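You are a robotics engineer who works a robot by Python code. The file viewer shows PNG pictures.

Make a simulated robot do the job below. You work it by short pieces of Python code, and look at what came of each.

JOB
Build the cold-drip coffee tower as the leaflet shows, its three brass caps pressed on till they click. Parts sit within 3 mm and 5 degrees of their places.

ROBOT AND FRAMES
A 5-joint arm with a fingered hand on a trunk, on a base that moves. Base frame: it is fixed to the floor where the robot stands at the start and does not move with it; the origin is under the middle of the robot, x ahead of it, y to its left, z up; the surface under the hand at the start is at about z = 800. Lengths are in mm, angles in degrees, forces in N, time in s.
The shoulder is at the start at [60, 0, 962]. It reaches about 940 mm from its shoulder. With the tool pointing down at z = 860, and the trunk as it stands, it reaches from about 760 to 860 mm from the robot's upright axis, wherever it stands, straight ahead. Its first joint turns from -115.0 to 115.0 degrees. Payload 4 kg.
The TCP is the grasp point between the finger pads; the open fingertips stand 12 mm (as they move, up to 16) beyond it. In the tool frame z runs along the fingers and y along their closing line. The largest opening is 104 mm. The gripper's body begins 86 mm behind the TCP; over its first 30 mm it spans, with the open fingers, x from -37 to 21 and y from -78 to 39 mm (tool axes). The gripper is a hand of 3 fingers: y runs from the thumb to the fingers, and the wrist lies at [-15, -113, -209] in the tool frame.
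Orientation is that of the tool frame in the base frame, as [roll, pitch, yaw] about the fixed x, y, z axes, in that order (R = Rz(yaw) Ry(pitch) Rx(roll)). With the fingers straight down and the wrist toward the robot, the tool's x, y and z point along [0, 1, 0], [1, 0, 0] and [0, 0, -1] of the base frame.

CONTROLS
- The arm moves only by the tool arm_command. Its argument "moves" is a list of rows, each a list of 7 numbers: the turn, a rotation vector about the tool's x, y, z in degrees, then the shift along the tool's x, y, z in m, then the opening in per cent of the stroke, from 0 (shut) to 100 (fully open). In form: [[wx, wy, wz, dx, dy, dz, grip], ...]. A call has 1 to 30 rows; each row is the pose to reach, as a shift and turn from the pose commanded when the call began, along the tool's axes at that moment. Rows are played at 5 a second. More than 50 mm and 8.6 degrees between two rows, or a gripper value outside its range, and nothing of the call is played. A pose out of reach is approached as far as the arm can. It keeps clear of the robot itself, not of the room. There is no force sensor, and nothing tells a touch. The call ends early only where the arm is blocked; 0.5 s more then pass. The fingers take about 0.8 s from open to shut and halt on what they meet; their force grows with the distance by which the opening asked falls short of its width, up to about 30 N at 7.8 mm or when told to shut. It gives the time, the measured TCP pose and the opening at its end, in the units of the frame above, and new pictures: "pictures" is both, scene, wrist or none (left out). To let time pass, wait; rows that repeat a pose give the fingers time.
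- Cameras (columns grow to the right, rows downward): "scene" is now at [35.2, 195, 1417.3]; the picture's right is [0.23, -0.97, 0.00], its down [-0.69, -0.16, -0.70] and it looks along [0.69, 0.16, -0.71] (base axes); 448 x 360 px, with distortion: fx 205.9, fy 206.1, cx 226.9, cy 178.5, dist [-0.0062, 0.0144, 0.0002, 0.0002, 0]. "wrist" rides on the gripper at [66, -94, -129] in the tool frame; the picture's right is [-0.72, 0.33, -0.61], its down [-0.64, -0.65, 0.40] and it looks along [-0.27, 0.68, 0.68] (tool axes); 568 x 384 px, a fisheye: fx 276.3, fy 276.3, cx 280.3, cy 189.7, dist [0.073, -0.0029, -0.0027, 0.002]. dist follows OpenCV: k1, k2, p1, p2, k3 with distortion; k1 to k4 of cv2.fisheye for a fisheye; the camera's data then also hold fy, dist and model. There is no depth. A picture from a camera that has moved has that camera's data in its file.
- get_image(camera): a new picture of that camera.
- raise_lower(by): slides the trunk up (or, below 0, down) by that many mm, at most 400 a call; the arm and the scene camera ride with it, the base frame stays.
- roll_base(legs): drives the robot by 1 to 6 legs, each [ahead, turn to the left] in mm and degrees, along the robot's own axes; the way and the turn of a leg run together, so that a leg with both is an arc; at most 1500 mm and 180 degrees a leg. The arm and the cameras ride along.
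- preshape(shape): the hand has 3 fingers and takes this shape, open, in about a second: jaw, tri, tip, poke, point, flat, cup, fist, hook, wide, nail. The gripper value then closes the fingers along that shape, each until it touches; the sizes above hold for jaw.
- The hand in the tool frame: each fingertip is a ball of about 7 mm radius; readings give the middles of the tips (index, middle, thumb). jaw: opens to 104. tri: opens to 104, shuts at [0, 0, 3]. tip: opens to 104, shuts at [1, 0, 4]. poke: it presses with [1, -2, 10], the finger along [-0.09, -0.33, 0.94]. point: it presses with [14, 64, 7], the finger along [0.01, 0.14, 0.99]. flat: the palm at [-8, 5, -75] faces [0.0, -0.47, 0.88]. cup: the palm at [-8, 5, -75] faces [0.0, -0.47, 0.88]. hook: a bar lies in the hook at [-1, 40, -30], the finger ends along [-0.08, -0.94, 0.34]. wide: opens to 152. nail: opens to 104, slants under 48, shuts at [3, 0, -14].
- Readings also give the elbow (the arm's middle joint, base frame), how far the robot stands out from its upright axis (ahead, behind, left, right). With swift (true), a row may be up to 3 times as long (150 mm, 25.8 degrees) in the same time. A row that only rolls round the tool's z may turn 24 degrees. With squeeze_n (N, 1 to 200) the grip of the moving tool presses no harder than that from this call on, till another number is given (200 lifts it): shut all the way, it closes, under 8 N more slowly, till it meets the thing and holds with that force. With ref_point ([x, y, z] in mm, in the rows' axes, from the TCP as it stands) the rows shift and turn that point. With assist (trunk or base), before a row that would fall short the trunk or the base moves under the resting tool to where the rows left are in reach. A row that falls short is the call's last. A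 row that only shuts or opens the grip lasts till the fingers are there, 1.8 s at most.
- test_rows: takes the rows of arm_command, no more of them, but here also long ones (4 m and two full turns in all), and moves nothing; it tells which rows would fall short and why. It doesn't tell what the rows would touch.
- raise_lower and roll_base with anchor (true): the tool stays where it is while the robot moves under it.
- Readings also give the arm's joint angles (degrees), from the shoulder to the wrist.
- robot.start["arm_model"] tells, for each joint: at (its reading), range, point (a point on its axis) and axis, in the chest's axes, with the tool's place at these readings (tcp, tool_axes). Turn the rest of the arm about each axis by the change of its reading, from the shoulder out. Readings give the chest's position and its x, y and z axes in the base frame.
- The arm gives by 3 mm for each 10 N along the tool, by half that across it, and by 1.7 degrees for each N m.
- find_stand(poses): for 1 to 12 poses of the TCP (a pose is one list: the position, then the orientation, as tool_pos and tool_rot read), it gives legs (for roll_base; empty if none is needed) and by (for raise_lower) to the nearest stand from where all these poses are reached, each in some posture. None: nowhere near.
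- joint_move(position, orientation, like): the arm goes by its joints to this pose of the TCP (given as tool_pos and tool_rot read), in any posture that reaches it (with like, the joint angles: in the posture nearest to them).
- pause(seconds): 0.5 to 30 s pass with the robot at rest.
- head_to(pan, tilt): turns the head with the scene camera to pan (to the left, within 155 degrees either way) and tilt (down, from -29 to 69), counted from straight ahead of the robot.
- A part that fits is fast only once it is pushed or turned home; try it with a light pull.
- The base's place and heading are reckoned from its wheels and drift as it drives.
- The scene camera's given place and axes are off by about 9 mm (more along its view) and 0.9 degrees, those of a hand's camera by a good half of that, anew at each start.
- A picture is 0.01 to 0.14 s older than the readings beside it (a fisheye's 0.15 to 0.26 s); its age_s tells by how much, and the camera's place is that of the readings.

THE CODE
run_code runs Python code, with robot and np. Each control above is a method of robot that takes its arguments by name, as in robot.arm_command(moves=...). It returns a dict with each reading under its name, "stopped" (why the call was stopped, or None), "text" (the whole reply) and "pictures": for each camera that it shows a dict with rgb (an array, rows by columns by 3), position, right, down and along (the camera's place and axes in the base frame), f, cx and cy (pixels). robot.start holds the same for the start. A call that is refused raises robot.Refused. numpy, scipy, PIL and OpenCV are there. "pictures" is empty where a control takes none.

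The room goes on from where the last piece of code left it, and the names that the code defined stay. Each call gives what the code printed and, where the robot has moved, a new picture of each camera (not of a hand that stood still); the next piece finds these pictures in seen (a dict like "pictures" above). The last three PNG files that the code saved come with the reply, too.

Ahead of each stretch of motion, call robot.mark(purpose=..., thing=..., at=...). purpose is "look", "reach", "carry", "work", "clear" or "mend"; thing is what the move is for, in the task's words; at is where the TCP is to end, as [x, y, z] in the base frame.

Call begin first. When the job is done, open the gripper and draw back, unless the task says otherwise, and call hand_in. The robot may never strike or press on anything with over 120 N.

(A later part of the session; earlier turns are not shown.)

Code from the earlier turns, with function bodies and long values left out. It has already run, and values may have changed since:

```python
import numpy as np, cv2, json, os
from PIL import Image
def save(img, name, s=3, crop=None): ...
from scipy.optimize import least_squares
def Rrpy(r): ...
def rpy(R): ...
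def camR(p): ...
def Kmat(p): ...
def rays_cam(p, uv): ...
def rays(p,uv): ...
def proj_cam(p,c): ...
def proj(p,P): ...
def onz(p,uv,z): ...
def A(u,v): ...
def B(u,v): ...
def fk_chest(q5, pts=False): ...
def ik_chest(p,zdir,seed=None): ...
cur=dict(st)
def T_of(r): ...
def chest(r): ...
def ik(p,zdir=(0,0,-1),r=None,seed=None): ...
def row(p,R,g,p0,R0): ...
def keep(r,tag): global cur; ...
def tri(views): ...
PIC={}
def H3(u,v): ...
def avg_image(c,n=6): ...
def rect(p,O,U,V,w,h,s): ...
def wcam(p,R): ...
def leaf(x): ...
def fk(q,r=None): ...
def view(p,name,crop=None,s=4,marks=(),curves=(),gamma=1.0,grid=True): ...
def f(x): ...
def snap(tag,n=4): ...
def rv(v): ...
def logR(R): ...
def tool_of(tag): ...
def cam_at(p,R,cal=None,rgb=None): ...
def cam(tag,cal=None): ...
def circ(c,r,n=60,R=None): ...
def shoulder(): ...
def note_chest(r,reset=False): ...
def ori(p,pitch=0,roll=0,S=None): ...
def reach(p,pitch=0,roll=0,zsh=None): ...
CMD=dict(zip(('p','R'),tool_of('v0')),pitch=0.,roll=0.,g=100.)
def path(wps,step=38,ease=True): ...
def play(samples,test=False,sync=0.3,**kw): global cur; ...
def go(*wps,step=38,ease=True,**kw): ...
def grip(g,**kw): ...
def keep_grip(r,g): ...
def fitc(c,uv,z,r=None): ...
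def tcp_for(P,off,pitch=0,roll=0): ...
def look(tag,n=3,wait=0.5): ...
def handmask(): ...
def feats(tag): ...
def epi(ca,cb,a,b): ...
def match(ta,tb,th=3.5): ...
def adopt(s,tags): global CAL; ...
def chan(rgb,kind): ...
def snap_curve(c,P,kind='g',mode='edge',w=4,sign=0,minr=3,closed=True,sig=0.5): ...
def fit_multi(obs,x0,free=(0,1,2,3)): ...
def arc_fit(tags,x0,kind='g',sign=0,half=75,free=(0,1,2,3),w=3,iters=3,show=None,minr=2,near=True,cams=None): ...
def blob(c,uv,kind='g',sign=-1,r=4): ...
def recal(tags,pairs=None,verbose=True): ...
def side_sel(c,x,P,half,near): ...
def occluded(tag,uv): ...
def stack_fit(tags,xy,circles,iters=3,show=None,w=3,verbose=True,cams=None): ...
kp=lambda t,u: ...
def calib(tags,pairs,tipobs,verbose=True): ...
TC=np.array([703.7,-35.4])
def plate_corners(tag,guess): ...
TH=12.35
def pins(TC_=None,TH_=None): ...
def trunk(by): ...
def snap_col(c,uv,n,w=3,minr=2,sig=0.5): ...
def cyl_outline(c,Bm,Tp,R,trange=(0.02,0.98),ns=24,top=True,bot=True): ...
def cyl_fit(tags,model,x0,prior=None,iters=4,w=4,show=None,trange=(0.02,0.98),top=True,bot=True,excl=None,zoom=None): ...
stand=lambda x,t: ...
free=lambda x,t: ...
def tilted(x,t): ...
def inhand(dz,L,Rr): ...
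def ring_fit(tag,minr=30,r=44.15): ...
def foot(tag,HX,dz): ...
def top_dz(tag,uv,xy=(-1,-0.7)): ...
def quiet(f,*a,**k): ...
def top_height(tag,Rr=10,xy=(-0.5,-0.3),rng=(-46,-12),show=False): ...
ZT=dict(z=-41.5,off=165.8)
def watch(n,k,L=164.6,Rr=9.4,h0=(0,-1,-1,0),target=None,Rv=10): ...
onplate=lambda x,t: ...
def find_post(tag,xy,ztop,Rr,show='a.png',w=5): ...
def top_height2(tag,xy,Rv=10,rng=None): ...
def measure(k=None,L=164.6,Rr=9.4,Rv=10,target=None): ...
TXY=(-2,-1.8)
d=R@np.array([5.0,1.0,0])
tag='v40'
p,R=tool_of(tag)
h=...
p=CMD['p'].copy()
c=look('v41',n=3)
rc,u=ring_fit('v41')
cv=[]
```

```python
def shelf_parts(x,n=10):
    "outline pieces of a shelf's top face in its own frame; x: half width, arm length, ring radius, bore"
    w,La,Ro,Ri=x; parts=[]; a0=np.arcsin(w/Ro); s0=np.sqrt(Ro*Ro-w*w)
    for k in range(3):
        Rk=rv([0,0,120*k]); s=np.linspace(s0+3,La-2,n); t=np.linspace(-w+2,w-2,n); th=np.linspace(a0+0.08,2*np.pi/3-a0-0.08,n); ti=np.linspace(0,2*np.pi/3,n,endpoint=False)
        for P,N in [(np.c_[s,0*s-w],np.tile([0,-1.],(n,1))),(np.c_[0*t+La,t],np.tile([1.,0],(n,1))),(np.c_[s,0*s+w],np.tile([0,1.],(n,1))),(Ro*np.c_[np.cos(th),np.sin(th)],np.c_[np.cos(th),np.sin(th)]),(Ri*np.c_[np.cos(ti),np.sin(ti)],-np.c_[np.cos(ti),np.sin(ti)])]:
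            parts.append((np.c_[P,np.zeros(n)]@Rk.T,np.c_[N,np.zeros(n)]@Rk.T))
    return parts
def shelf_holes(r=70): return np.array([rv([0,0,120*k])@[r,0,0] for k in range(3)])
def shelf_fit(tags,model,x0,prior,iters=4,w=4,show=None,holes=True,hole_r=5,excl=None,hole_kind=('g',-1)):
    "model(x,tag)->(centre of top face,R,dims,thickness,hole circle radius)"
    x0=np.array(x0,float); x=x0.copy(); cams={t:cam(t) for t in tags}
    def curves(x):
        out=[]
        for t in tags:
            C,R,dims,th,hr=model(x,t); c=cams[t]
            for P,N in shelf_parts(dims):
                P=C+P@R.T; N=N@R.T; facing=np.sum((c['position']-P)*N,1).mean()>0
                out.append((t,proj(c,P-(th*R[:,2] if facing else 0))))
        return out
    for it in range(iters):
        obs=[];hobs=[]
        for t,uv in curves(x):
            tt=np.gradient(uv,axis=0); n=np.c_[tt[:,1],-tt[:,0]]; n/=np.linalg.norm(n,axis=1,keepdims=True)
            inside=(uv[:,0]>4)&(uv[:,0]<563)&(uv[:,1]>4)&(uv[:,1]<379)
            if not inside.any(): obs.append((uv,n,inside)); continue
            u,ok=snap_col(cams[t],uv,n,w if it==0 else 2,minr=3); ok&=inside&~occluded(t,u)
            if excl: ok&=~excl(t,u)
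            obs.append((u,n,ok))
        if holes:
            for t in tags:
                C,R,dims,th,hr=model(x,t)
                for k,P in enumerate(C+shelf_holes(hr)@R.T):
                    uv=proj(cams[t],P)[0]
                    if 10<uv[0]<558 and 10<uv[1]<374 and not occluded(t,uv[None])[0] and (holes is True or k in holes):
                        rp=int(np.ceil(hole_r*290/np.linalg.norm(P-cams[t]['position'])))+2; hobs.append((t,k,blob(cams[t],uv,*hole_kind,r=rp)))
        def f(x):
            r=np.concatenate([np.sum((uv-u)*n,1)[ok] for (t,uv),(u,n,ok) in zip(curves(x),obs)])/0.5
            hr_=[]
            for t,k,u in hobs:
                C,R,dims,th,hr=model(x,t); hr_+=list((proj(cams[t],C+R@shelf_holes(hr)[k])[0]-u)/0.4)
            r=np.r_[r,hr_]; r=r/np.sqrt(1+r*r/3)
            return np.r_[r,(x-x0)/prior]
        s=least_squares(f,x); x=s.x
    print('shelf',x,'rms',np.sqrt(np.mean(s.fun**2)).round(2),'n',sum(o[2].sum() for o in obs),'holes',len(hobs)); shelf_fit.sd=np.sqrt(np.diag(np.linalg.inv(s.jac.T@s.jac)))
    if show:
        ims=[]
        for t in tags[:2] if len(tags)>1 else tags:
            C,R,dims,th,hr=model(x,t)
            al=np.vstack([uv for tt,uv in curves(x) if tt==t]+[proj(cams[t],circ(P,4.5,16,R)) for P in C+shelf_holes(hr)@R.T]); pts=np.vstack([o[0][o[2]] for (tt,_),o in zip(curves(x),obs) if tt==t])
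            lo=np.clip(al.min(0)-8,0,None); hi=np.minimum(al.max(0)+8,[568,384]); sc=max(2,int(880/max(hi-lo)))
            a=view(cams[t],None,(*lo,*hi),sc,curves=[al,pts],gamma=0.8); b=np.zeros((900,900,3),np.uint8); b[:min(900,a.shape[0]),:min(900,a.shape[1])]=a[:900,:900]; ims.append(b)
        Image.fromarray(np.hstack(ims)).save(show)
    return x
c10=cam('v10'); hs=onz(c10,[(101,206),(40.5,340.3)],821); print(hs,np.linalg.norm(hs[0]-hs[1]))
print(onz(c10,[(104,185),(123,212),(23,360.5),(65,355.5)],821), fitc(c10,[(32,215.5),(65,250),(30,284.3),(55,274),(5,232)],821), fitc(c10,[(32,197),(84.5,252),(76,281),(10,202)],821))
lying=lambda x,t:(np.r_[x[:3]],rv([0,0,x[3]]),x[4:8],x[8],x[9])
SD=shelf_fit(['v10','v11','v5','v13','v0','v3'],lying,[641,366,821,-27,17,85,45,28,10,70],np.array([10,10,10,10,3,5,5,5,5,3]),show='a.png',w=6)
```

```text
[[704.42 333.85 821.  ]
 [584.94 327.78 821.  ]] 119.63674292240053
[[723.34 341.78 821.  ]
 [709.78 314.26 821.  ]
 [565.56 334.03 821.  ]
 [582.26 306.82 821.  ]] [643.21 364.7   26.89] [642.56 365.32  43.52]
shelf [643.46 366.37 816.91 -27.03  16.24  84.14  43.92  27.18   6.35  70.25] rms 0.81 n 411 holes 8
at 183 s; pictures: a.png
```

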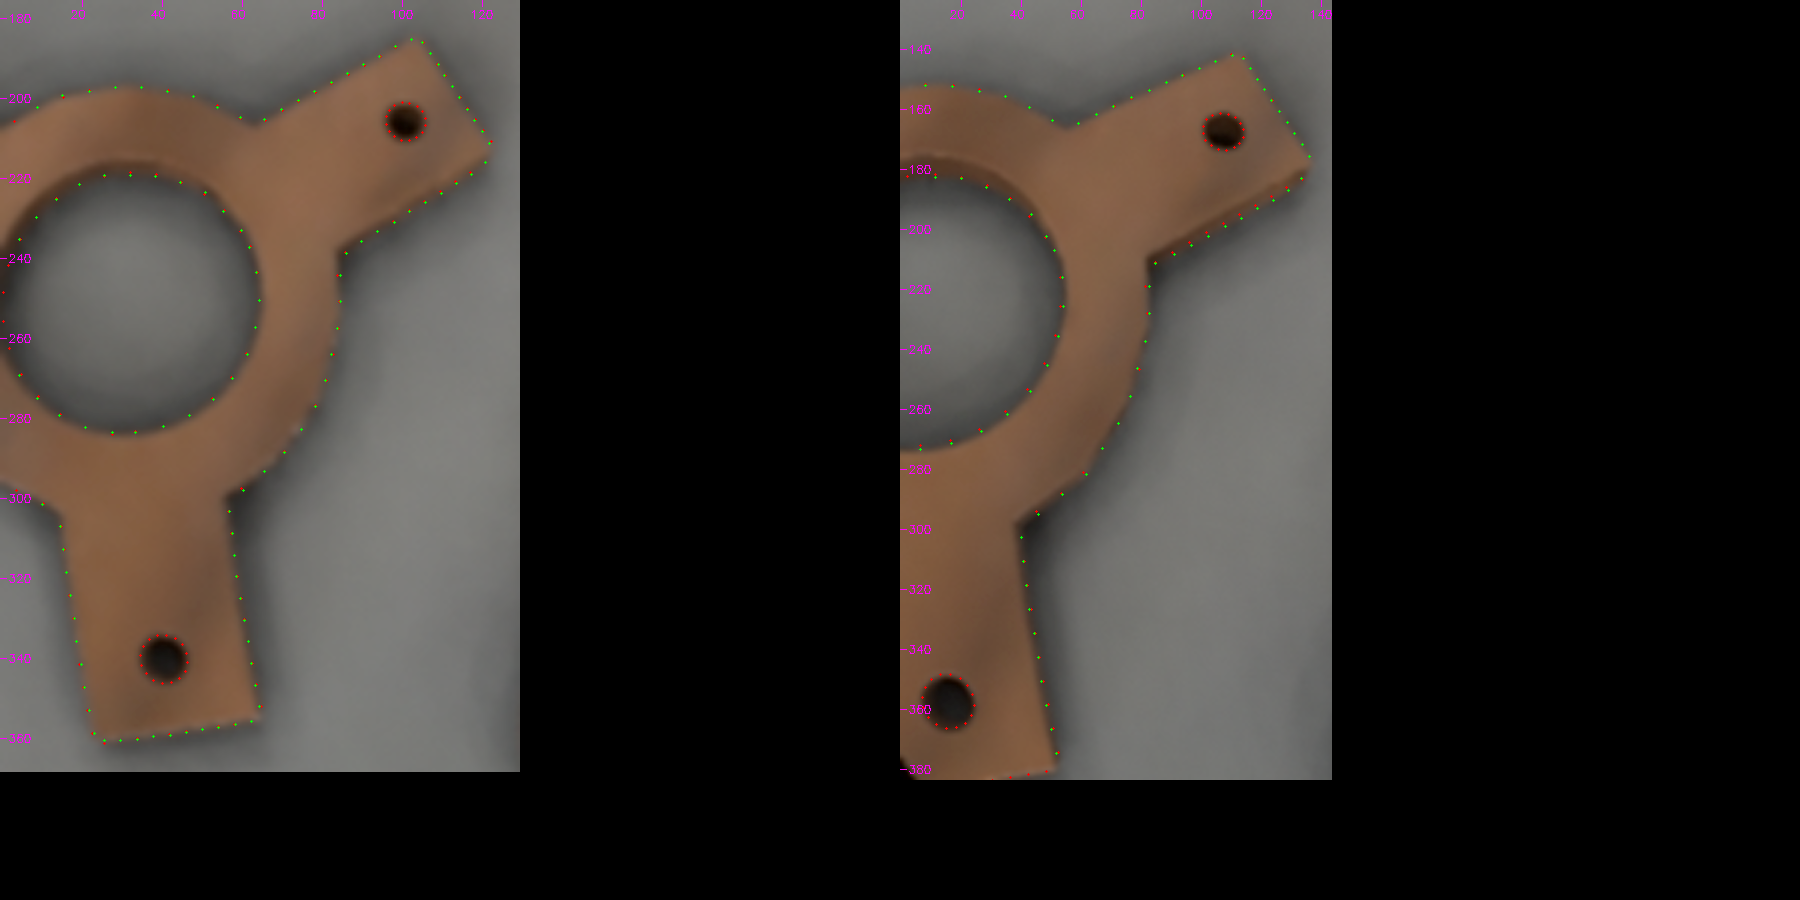

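```python
view(cam('v10'),'a.png',(0,0,240,170),5,gamma=0.9); view(cam('v12'),'b.png',(0,0,250,160),5,gamma=0.9)
cT=[cam(t) for t in ('v5','v10','v12','v17','v11')]
print('tank foot',tri([(cam('v5'),(102.5,178.5)),(cam('v10'),(145,139)),(cam('v12'),(147.5,131)),(cam('v11'),(166,91))]))
S=PIC['v30']['scene']; view(S,'c.png',(170,130,290,240),8)
print(onz(S,[(235,204),(252,205),(240,196)],817))
```

```text
tank foot [805.76 337.16 804.65]
[[471.64 409.69 817.  ]
 [464.69 331.92 817.  ]
 [514.92 384.03 817.  ]]
at 183 s; pictures: a.png, b.png, c.png
```

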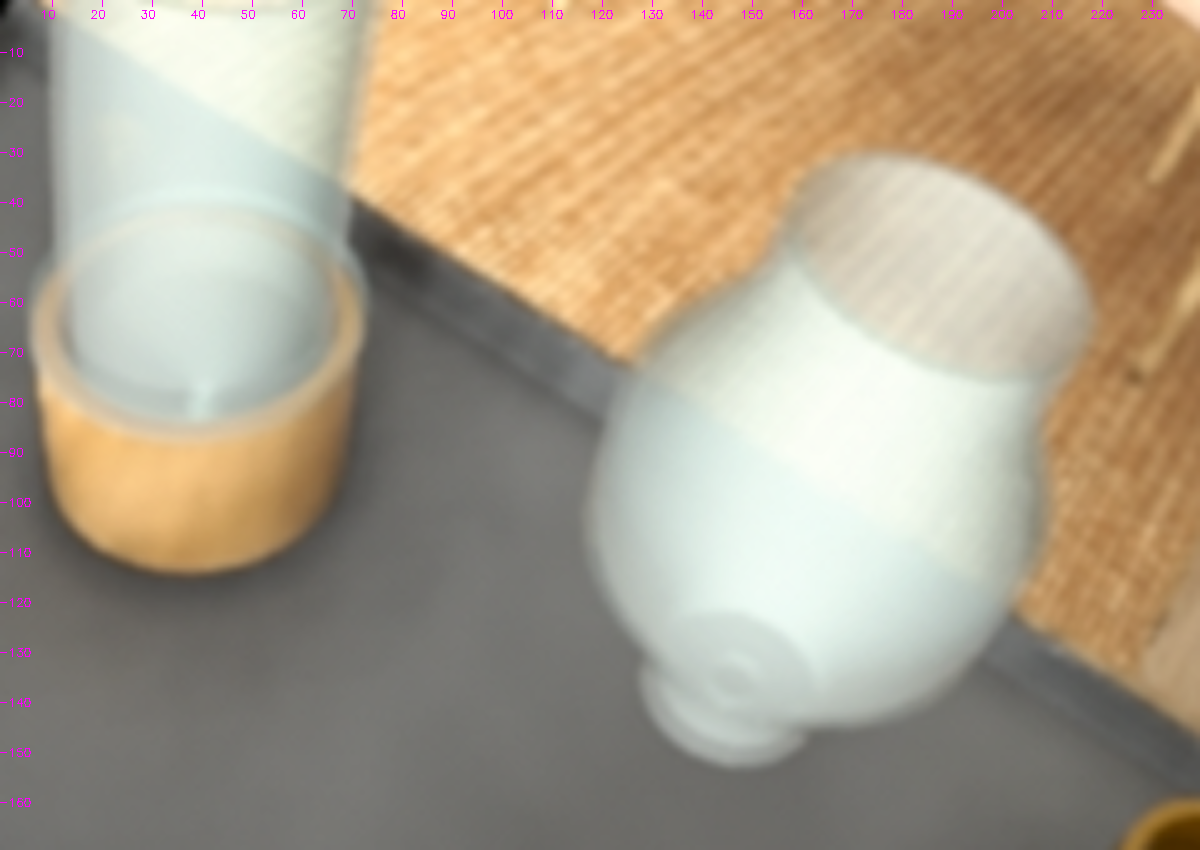

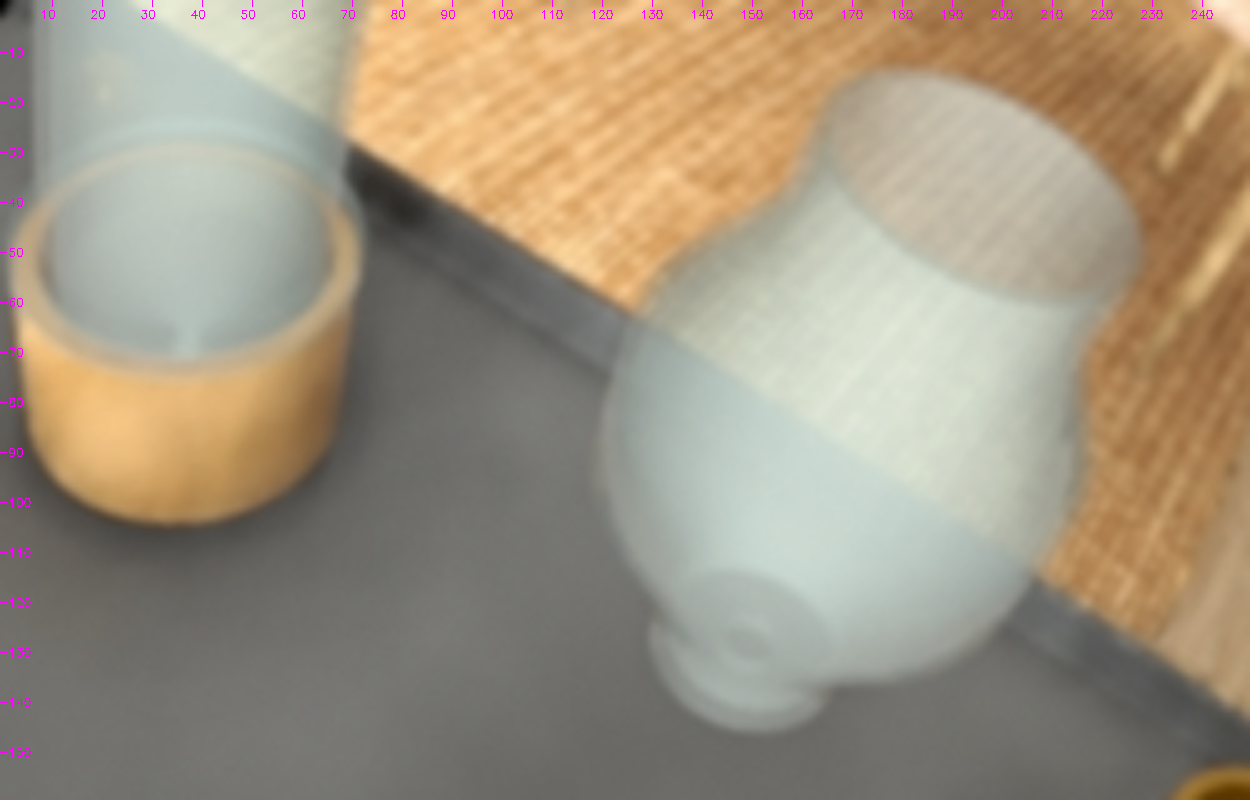

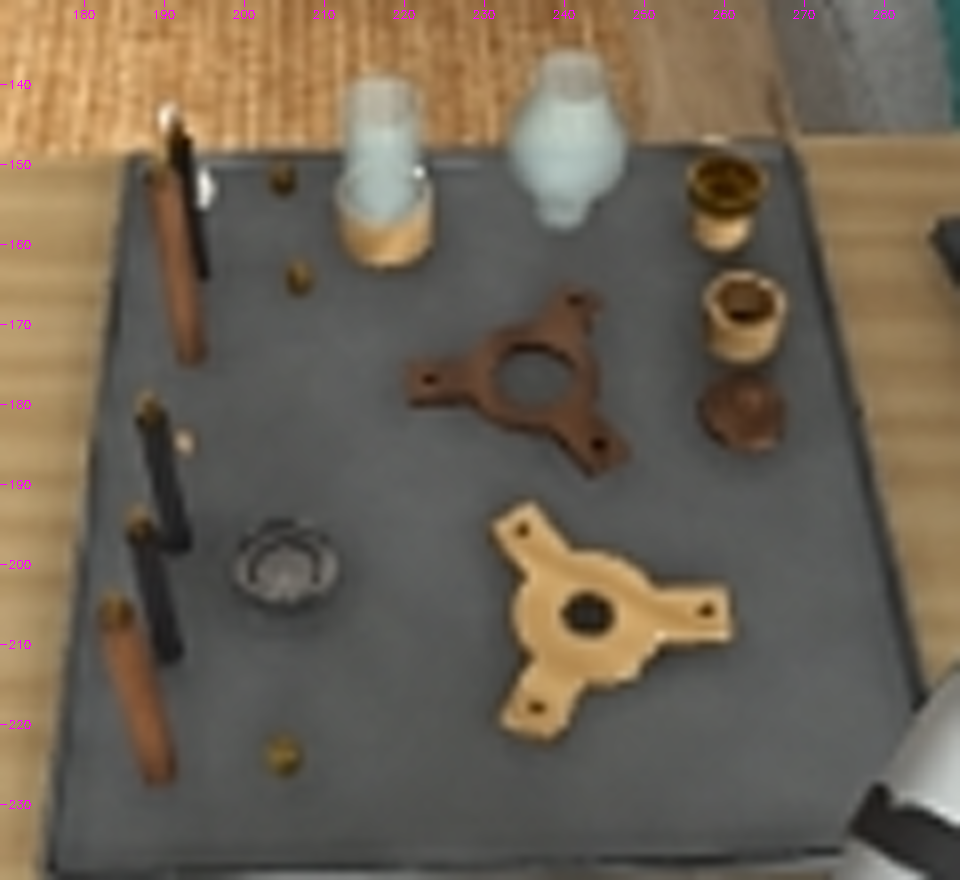

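```python
def need_angle(Cxy,TCxy=None,th=None):
    TCxy=TC if TCxy is None else TCxy; th=TH if th is None else th; S=shoulder()
    az=lambda P:np.degrees(np.arctan2(*(np.array(P)-S)[::-1])-np.arcsin(12.8/np.linalg.norm(np.array(P)-S)))
    return th-(az(TCxy)-az(Cxy)),az(Cxy)
def sim_push(C,ang,rad,side,dang,cc=52,hw=16.2,rb=6.5):
    "ball-centre path that turns the arm at angle ang by dang; side=+1: ball on its left"
    C=np.array(C,float); a=ang; out=[]
    while True:
        u=np.array([np.cos(np.radians(a)),np.sin(np.radians(a))]); n=side*np.array([-u[1],u[0]]); r=rad*u+hw*n
        out.append(np.r_[C+r+rb*n,C,a])
        if abs(a-ang)>=abs(dang): break
        vp=-n*0.3; v=(cc*cc*vp+r*(r@vp))/(cc*cc+r@r); C=C+v; a+=np.degrees((r[0]*v[1]-r[1]*v[0])/cc**2)
    return np.array(out)
for cc in (45,52,62):
    o=sim_push(SD[:2],SD[3]+120,72,1,-48,cc); print(cc,o[0],o[-1],need_angle(o[-1,2:4]))
o=sim_push(SD[:2],SD[3]+120,72,1,-48); MID=np.array([-11,25,4.1])
n0=np.array([-np.sin(np.radians(93)),np.cos(np.radians(93))])
t0=tcp_for(np.r_[o[0,:2]+9*n0,814.6],MID); print(t0,reach(t0))
robot.mark(purpose='reach',thing='dark shelf',at=t0.tolist())
go((640,130,1070),dict(p=(600,400,960),g=34),t0+[0,0,55],step=42,sync=0.15)
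c=look('v42',n=3)
fixD=lambda x,t:(np.r_[x[:3]],rv([0,0,x[3]]),SD[4:8],7.5,70.1)
sd=shelf_fit(['v42'],fixD,SD[:4],np.array([10,10,1,10]),show='a.png')
```

```text
45 [617.06 437.1  643.46 366.37  92.97] [697.83 411.72 662.89 344.8   44.93] (np.float64(43.03027064840785), np.float64(-0.2674047564767318))
52 [617.06 437.1  643.46 366.37  92.97] [705.14 408.84 670.09 341.98  44.83] (np.float64(42.76799540233582), np.float64(-0.529680002548759))
62 [617.06 437.1  643.46 366.37  92.97] [717.12 404.27 682.12 337.38  44.88] (np.float64(42.35378030804367), np.float64(-0.9438950968409109))
[581.53 443.06 818.7 ] 448.5393311867291
at [579.4 443.1 873.2] err [-2.13  0.04 -0.5 ] rot err [ 0.02 -0.1   0.07] gap 36.5 stop None t 186.5 chest z 1191.7
shelf [645.34 365.58 814.82 -26.97] rms 0.59 n 34 holes 0
at 187 s; pictures: scene, wrist, a.png
```

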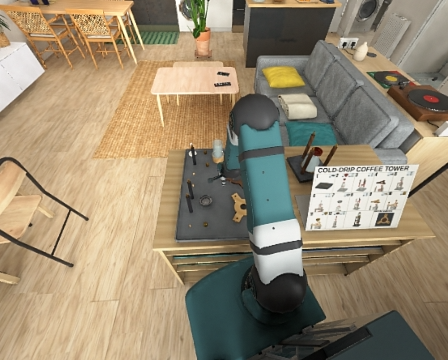

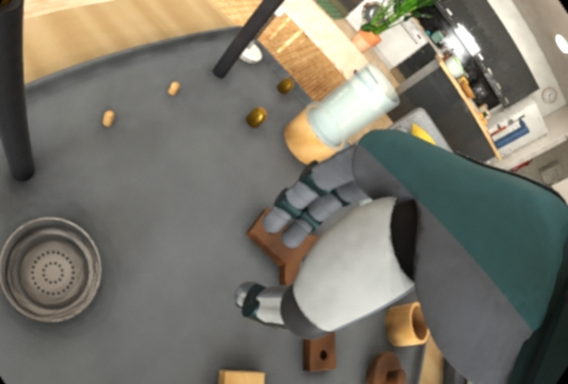

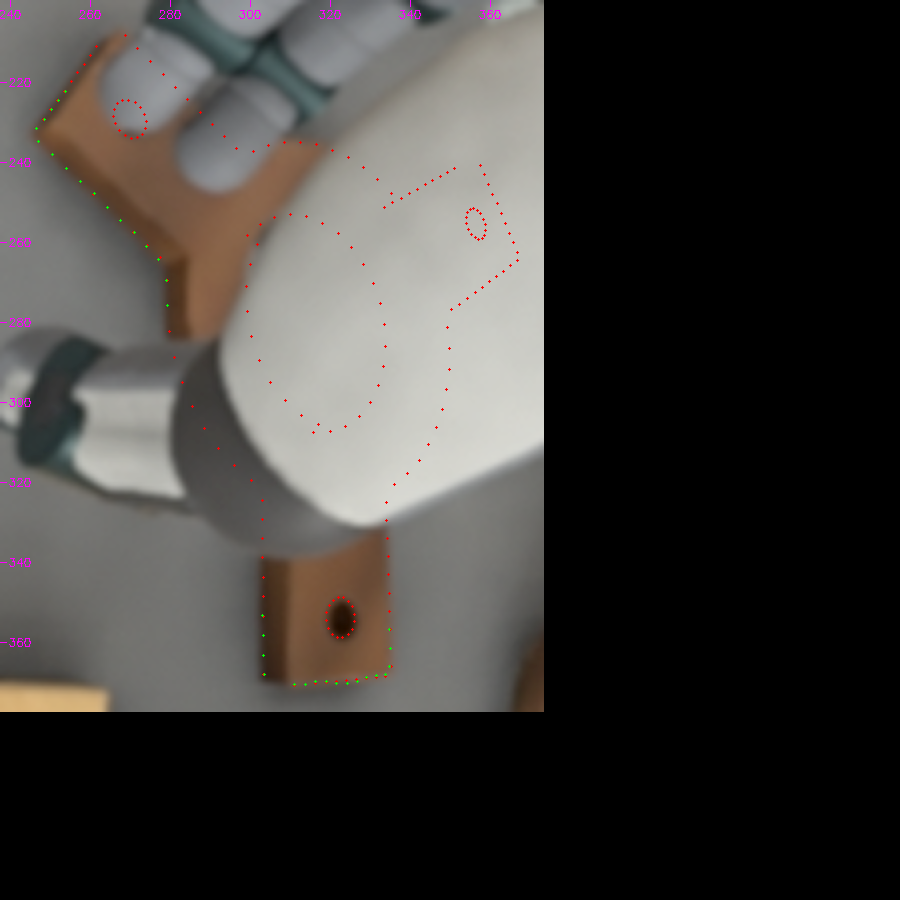

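```python
for z in (815,816,817):
    top=onz(c,[(309.3,350),(309.3,365)],z); 
    print(z,[ (th,np.round(onz(c,[(303,350),(303,365)],z-th)[:,:2]-top[:,:2],1).tolist()) for th in (7,8,9,10)])
def sim_push(C,ang,rad,side,dang,cc=52,phi=0,hw=16.2,rb=6.5):
    C=np.array(C,float); a=ang; out=[]
    while True:
        u=np.array([np.cos(np.radians(a)),np.sin(np.radians(a))]); n=side*np.array([-u[1],u[0]]); r=rad*u+hw*n
        out.append(np.r_[C+r+rb*n,C,a])
        if abs(a-ang)>=abs(dang): break
        f=(-n*np.cos(np.radians(phi))+u*np.sin(np.radians(phi)))*0.1; C=C+f; da=(r[0]*f[1]-r[1]*f[0])/cc**2; a+=np.degrees(da); rad+=rb*abs(da)
    return np.array(out)
for phi in (0,15):
  for cc in (45,52,62):
    o=sim_push(SD[:2],SD[3]+120,69,1,-49,cc,phi); print(phi,cc,o[0],o[-1],need_angle(o[-1,2:4]))
```

```text
815 [(7, [[-0.5, 0.8], [-0.7, 0.5]]), (8, [[-0.0, -0.0], [-0.2, -0.3]]), (9, [[0.4, -0.8], [0.2, -1.0]]), (10, [[0.9, -1.5], [0.6, -1.8]])]
816 [(7, [[-0.5, 0.7], [-0.6, 0.5]]), (8, [[-0.0, -0.0], [-0.2, -0.3]]), (9, [[0.5, -0.8], [0.2, -1.1]]), (10, [[0.9, -1.6], [0.6, -1.9]])]
817 [(7, [[-0.5, 0.7], [-0.6, 0.5]]), (8, [[0.0, -0.1], [-0.2, -0.3]]), (9, [[0.5, -0.8], [0.2, -1.1]]), (10, [[1.0, -1.6], [0.6, -1.9]])]
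0 45 [617.22 434.1  643.46 366.37  92.97] [703.4  425.93 665.35 357.9   43.85] (np.float64(44.27337040515755), np.float64(0.9751038671424475))
0 52 [617.22 434.1  643.46 366.37  92.97] [710.7  423.09 672.67 355.05  43.87] (np.float64(43.99521931550751), np.float64(0.6969527774924122))
0 62 [617.22 434.1  643.46 366.37  92.97] [722.97 418.33 684.96 350.28  43.89] (np.float64(43.54274448814706), np.float64(0.24447795013195678))
15 45 [617.22 434.1  643.46 366.37  92.97] [704.21 431.97 666.22 363.91  43.9 ] (np.float64(44.84155772545248), np.float64(1.5432911874373767))
15 52 [617.22 434.1  643.46 366.37  92.97] [711.8  431.15 673.83 363.08  43.92] (np.float64(44.744747612327), np.float64(1.4464810743118932))
15 62 [617.22 434.1  643.46 366.37  92.97] [724.65 429.73 686.65 361.67  43.89] (np.float64(44.585706208154164), np.float64(1.2874396701390627))
at 187 s; pictures: none, as the robot has not moved
```

```python
ct=cam_at(np.zeros(3),np.eye(3))
for uv in [(281,200),(306,171),(358,150)]:
    d=rays(ct,uv)[0]; print(uv,ct['position']+d*(15-ct['position'][0])/d[0])
o=sim_push((644.3,366.0),92.97,73,1,-30,50,5)
ZB=813.2
t0=tcp_for(np.r_[o[0,:2]+8*n0,ZB],MID)
go(t0+[0,0,12],t0,step=18,sync=0.1)
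pts=[tcp_for(np.r_[q[:2],ZB],MID) for q in o[np.linspace(0,len(o)-1,5).astype(int)]]
robot.mark(purpose='work',thing='dark shelf',at=pts[-1].tolist())
go(*pts,step=9,sync=0)
c=look('v43',n=3); print(o[-1],cur['fingertips'])
view(c,'b.png',(200,170,420,384),4,gamma=0.8)
sd=shelf_fit(['v43'],fixD,np.r_[o[-1,2:4],816,o[-1,4]-120],np.array([10,10,0.5,10]),show='a.png',w=7)
```

```text
(281, 200) [ 15.    26.6  -14.34]
(306, 171) [ 15.    42.99 -29.89]
(358, 150) [ 15.    28.02 -71.84]
at [582.7 443.6 820. ] err [-0.61 -0.12  2.7 ] rot err [-0.1  -0.02  0.03] gap 37.5 stop None t 188.8 chest z 1191.4
at [649.5 448.9 819.7] err [ 0.11 -0.12  2.4 ] rot err [-0.08 -0.12  0.15] gap 35.6 stop None t 191.3 chest z 1191.2
[675.86 442.32 661.28 363.96  62.91] [[5.6, 26.2, 4.2], [-10.9, 23.9, 4.1], [0.7, -24.5, 2.3]]
shelf [660.93 366.09 816.   -57.25] rms 0.08 n 4 holes 0
at 192 s; pictures: scene, wrist, b.png, a.png
```

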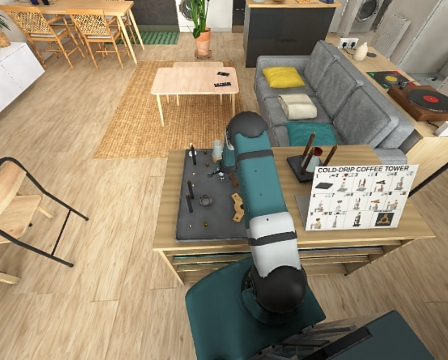

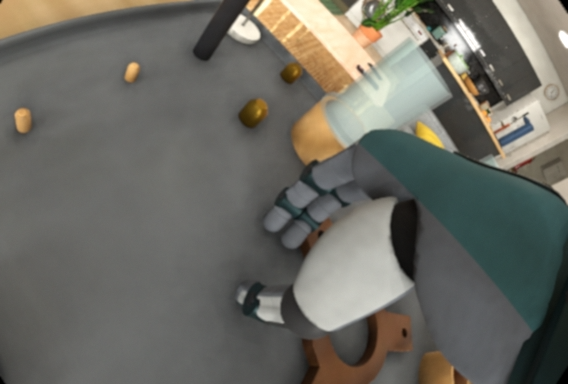

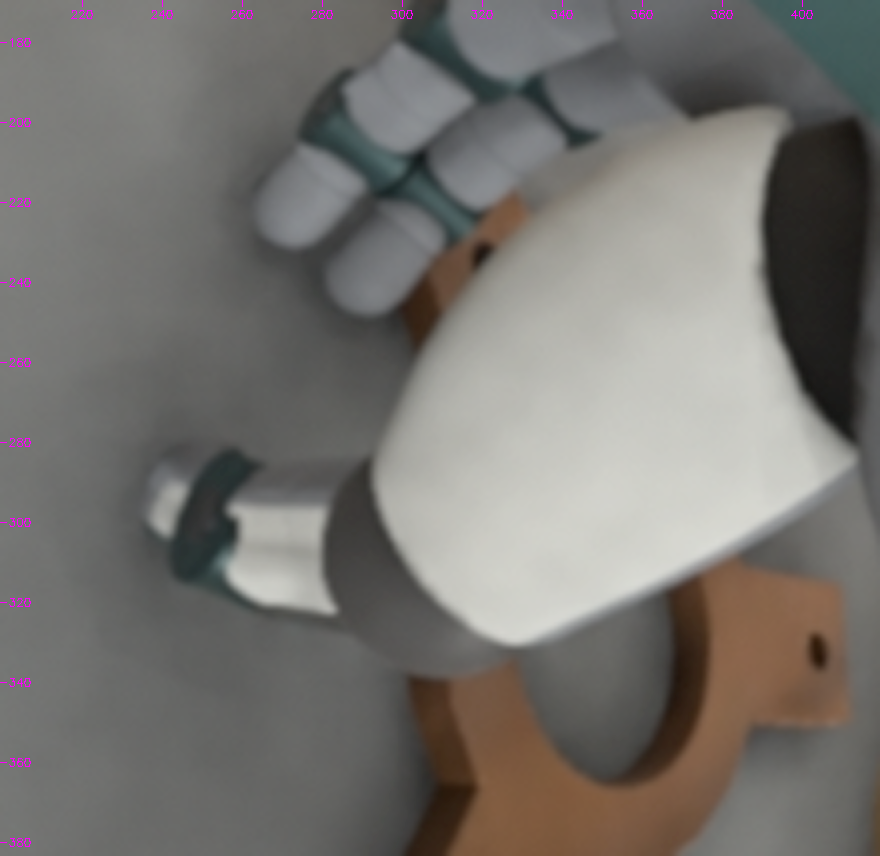

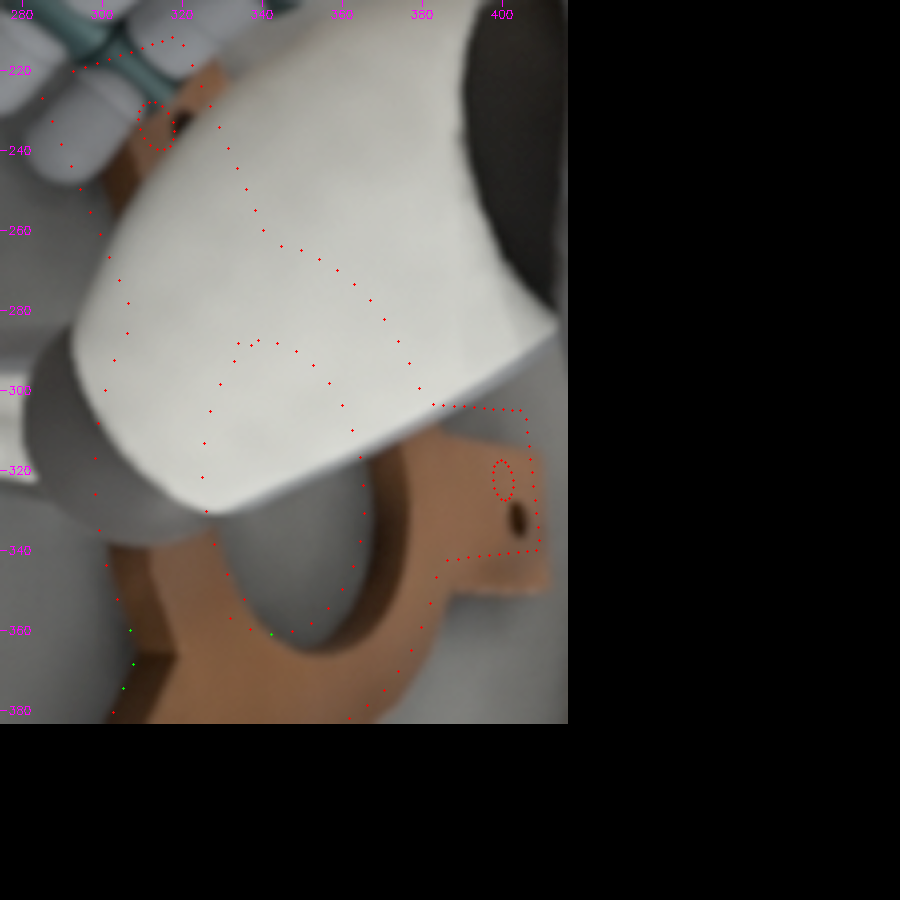

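```python
def occluded(tag,uv):
    tips=np.array(PIC[tag]['r']['fingertips']); ct=cam_at(np.zeros(3),np.eye(3)); T=proj(ct,tips); uv=np.asarray(uv,float).reshape(-1,2)
    def seg(p,a,b):
        a=np.array(a,float);b=np.array(b,float); t=np.clip(((p-a)@(b-a))/((b-a)@(b-a)),0,1); return np.linalg.norm(p-a-t[:,None]*(b-a),axis=1)
    gp=tips[0,1]-tips[2,1]; yb=312+min(gp,70)*0.45
    o=(seg(uv,T[0],(350,160))<16)|(seg(uv,T[1],(360,185))<16)|(seg(uv,T[2]+[-4,5],(305,yb-26))<23)
    body=np.array([(288,290),(299,255),(323,221),(350,200),(350,140),(568,140),(568,384),(435,384),(413,296),(335,yb-3),(312,yb+4),(285,yb-8)],np.float32)
    return o|np.array([cv2.pointPolygonTest(body,(float(u),float(v)),False)>=0 for u,v in uv])
def from_holes(c,uvs,ks,z):
    P=onz(c,uvs,z)[:,:2]; Q=shelf_holes(70.1)[list(ks),:2]; a=np.arctan2(*(P[1]-P[0])[::-1])-np.arctan2(*(Q[1]-Q[0])[::-1]); a=(np.degrees(a)+180)%360-180
    print('hole distance',np.linalg.norm(P[1]-P[0])); return np.r_[P.mean(0)-rv([0,0,a])[:2,:2]@Q.mean(0),z,a]
x=from_holes(c,[(404,332.3),(321,234)],(0,1),816); print(x)
sd=shelf_fit(['v43'],fixD,x,np.array([10,10,0.7,10]),show='a.png',w=3); print(need_angle(sd[:2]),sd[3]+120)
```

```text
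hole distance 124.91963089402509
[661.29 361.98 816.   -62.11]
shelf [658.64 363.77 817.9  -61.95] rms 0.66 n 50 holes 1
(np.float64(44.84648280209686), np.float64(1.549921693963405)) 58.05251034459942
at 192 s; pictures: a.png
```

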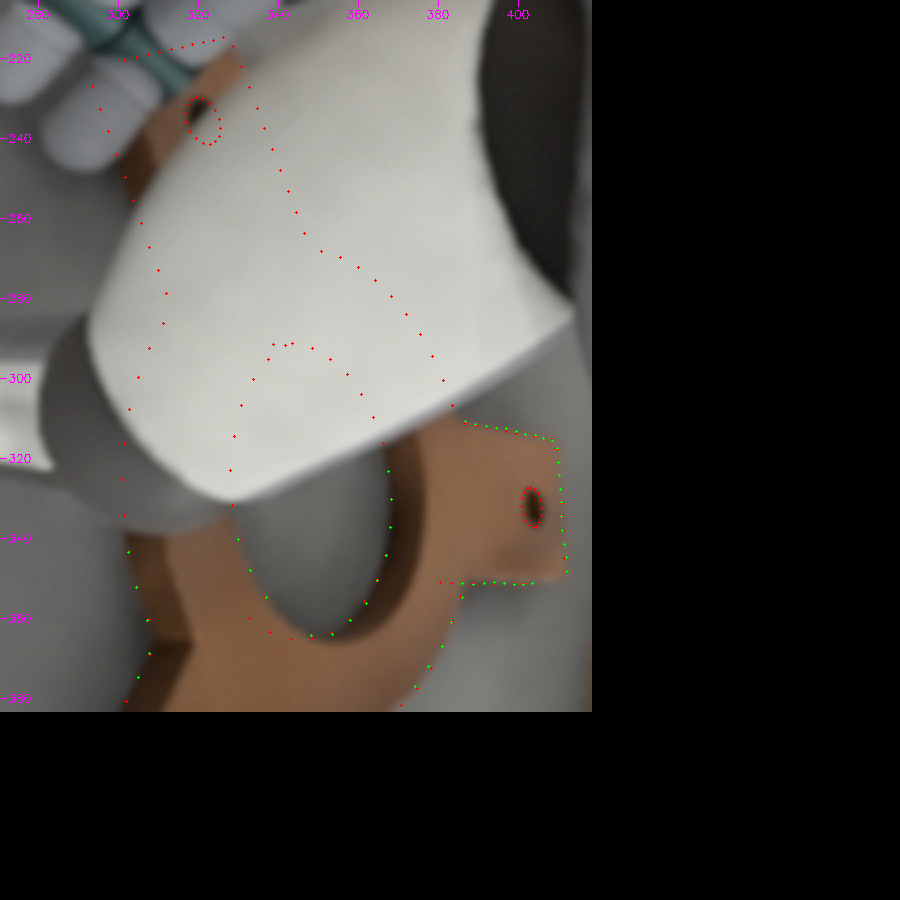

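```python
p,R=tool_of('v43'); ball=p+R@np.array([-11,24.5,4.1]); a=sd[3]+120
u=np.array([np.cos(np.radians(a)),np.sin(np.radians(a))]); rad=(ball[:2]-sd[:2])@u; print('radius',rad,'offset',(ball[:2]-sd[:2])@[-u[1],u[0]])
o=sim_push(sd[:2],a,rad,1,-12.8,43,0); d=o[:,:2]-o[0,:2]; print(d[-1],o[-1])
robot.mark(purpose='work',thing='dark shelf',at=(CMD['p']+np.r_[d[-1],0]).tolist())
b=CMD['p'].copy(); go(b+np.r_[d[len(d)//2],0],b+np.r_[d[-1],0],step=6,sync=0)
c=look('v44',n=3)
sd=shelf_fit(['v44'],fixD,np.r_[o[-1,2:4],817.7,o[-1,4]-120],np.array([10,10,0.5,10]),show='a.png',w=6,iters=5); print(need_angle(sd[:2]),sd[3]+120)
```

```text
radius 74.74166361195657 offset 27.367540223716087
[21.62 -8.77] [700.55 430.44 662.95 360.38  45.19]
at [671.4 442.8 820.1] err [0.4  2.55 2.8 ] rot err [ 0.03 -0.2   0.18] gap 36.3 stop None t 193.5 chest z 1191.3
shelf [663.46 361.96 817.56 -73.55] rms 0.42 n 42 holes 1
(np.float64(44.66124011660238), np.float64(1.3657994243425484)) 46.453454637651646
at 194 s; pictures: scene, wrist, a.png
```

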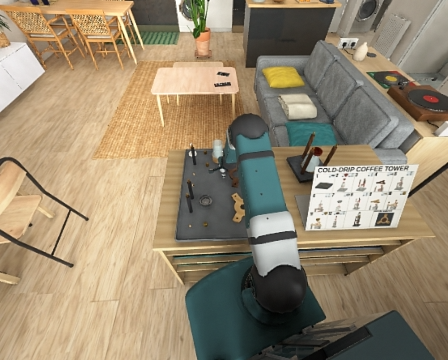

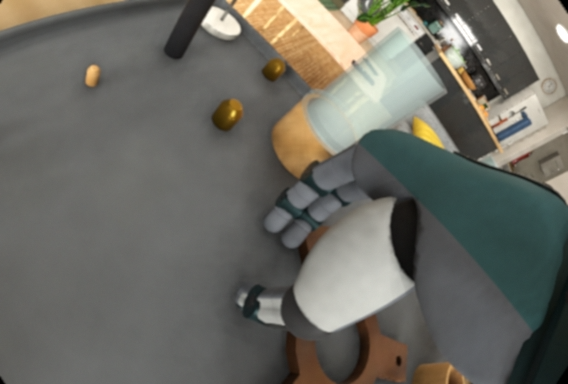

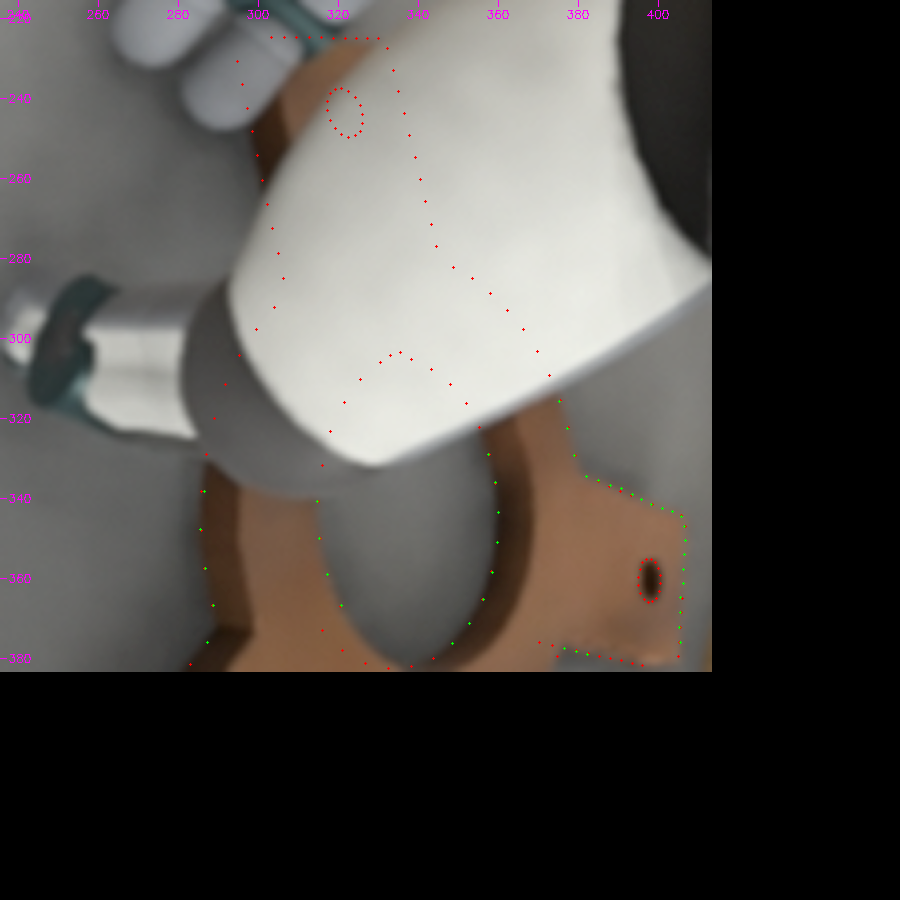

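```python
n=np.array([np.cos(np.radians(-44.5)),np.sin(np.radians(-44.5)),0])
go(CMD['p']+3.6*n,step=2,ease=False,sync=0)
Cx=sd[:2]+0.8*n[:2]
def wall_tcp(C,z,mid=35.6): return tcp_for(np.r_[C,z],(-2.3,-mid,3.7))
t=wall_tcp(Cx,813.0)
robot.mark(purpose='reach',thing='dark shelf',at=t.tolist())
b=CMD['p'].copy()
go(b-5*n+[0,0,6],b-5*n+[0,0,32],dict(p=t+[0,0,32],g=30),step=22,sync=0.15)
c=look('v45',n=3)
sd=shelf_fit(['v45'],fixD,np.r_[Cx,817.5,-75.4],np.array([10,10,1,10]),show='a.png',w=5,iters=5); print(need_angle(sd[:2]),sd[3]+120,shelf_fit.sd,cur['fingertips'])
```

```text
at [672.9 438.8 820. ] err [-0.67  1.07  2.7 ] rot err [ 0.08  0.11 -0.05] gap 32.8 stop None t 194.9 chest z 1191.3
at [699.2 365.  848.1] err [-0.36  0.48 -0.6 ] rot err [-0.1   0.2   0.19] gap 31.9 stop None t 196.9 chest z 1191.6
shelf [664.4  360.   817.36 -75.12] rms 0.79 n 95 holes 2
(np.float64(44.471265897404265), np.float64(1.1763646113929773)) 44.87683195996523 [0.1  0.08 0.19 0.07] [[5.3, 23.1, 4.0], [-10.8, 22.3, 4.3], [-0.1, -23.0, 1.5]]
at 197 s; pictures: scene, wrist, a.png
```

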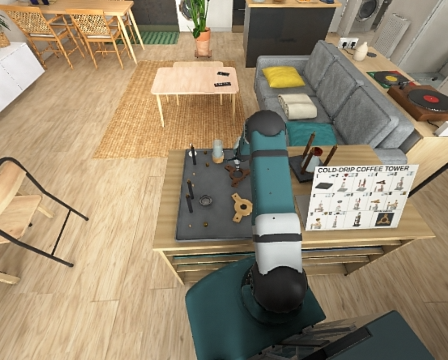

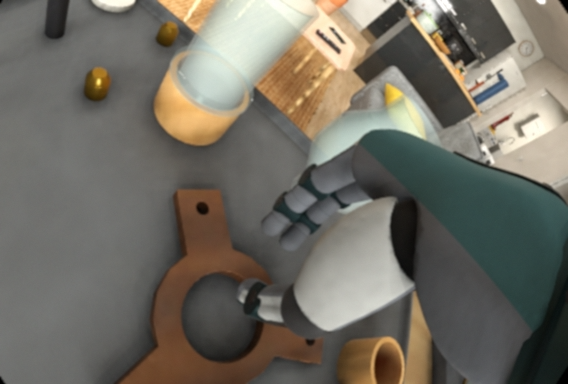

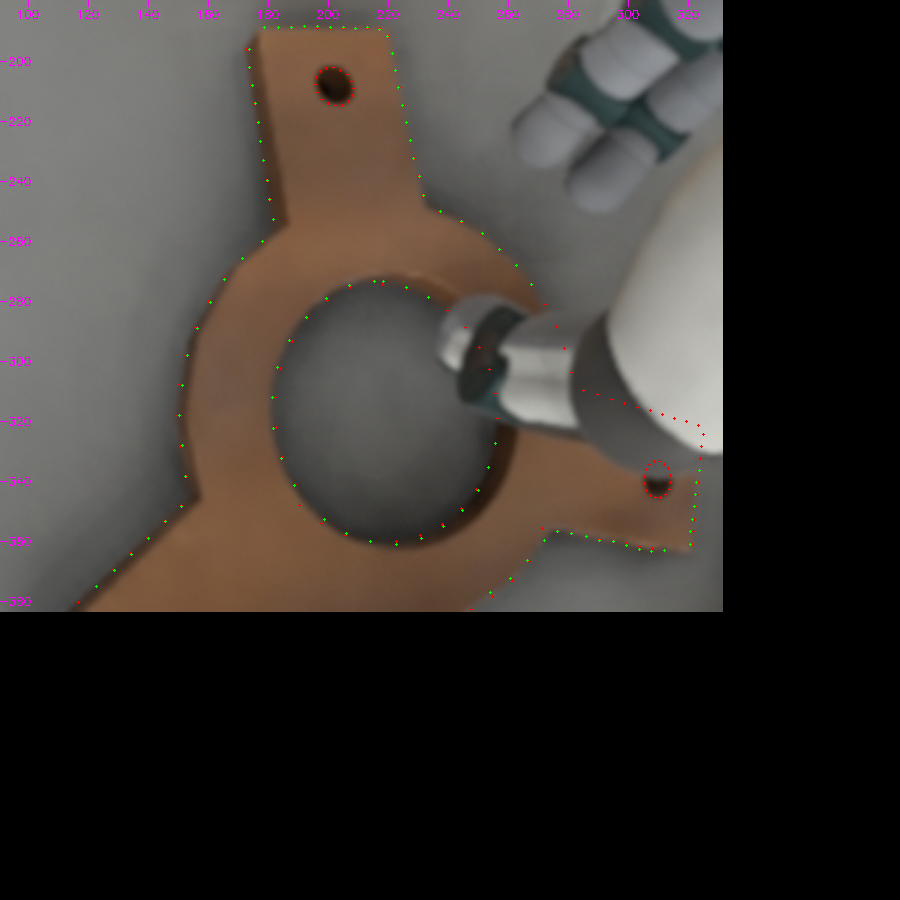

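```python
PT=2.0
t=tcp_for(np.r_[sd[:2],813.0],(-2.0,-35.2,3.7),pitch=PT); t[2]=816.6
go(dict(p=t+[0,0,12],pitch=PT),t,step=12,sync=0)
grip(0,squeeze_n=15)
c=look('v46',n=3); p,R=tool_of('v46'); print(p,cur['fingertips'],cur['finger_gap'])
sd2=shelf_fit(['v46'],fixD,sd,np.array([10,10,1,10]),show='a.png',w=5,iters=4); print(need_angle(sd2[:2]),sd2[3]+120,R.T@(sd2[:3]-p))
```

```text
at [698.1 362.8 820.7] err [-1.3  0.1  4.1] rot err [ 0.   -0.    0.05] gap 30.6 stop None t 198.8 chest z 1194.2
gap 5.6 tips [[6.4, 7.1, 5.0], [-10.9, 6.4, 4.0], [-0.5, -18.2, 3.5]] pos [696.9, 362.5, 821.5] [178.3, 0.0, 91.2] None
[697.59 362.67 821.58] [[6.4, 6.2, 3.9], [-10.9, 6.4, 4.0], [0.2, -17.3, 3.6]] 4.3
shelf [664.99 359.98 816.59 -73.69] rms 0.7 n 26 holes 2
(np.float64(44.46826559562647), np.float64(1.1733984829775206)) 46.31162755139596 [ -1.98 -32.79   3.95]
at 201 s; pictures: scene, wrist, a.png
```

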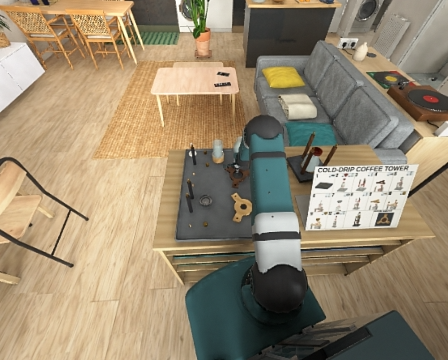

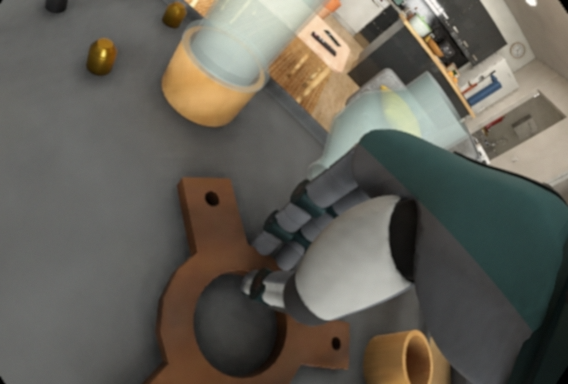

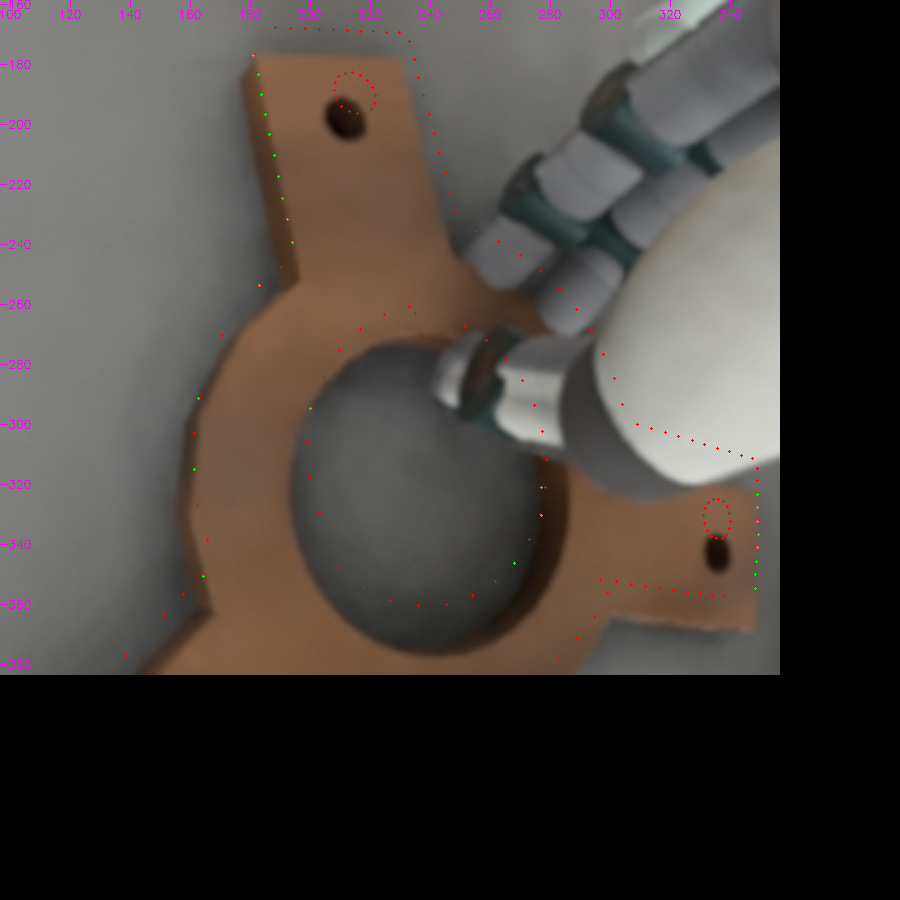

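```python
x=from_holes(c,[(335.7,343),(212,198)],(0,1),817.3)
sd2=shelf_fit(['v46'],fixD,x,np.array([10,10,1,10]),w=3,iters=4); print(need_angle(sd2[:2]),sd2[3]+120,R.T@(sd2[:3]-p))
robot.mark(purpose='carry',thing='dark shelf',at=[734,-52,1000])
go(CMD['p']+[0,0,17],step=6,ease=False,sync=0)
c=look('v47',n=3); p,R=tool_of('v47'); print(p,cur['fingertips'],cur['finger_gap'])
Image.fromarray(np.hstack([view(cam(t),None,(140,160,370,384),3.5,gamma=0.8) for t in ('v46','v47')])).save('a.png')
```

```text
hole distance 121.9663645316594
shelf [657.33 358.62 817.32 -74.06] rms 0.66 n 86 holes 2
(np.float64(44.35277221472266), np.float64(1.0579051020737162)) 45.93542906526109 [ -3.18 -40.45   2.99]
at [698.6 362.3 833.4] err [-0.8 -0.4 -0.2] rot err [ 0.   -0.   -0.05] gap 4.3 stop None t 201.7 chest z 1192.0
[699.04 361.81 833.56] [[5.6, 7.1, 4.2], [-11.3, 7.1, 3.8], [0.2, -17.3, 3.6]] 4.3
at 202 s; pictures: scene, wrist, a.png
```

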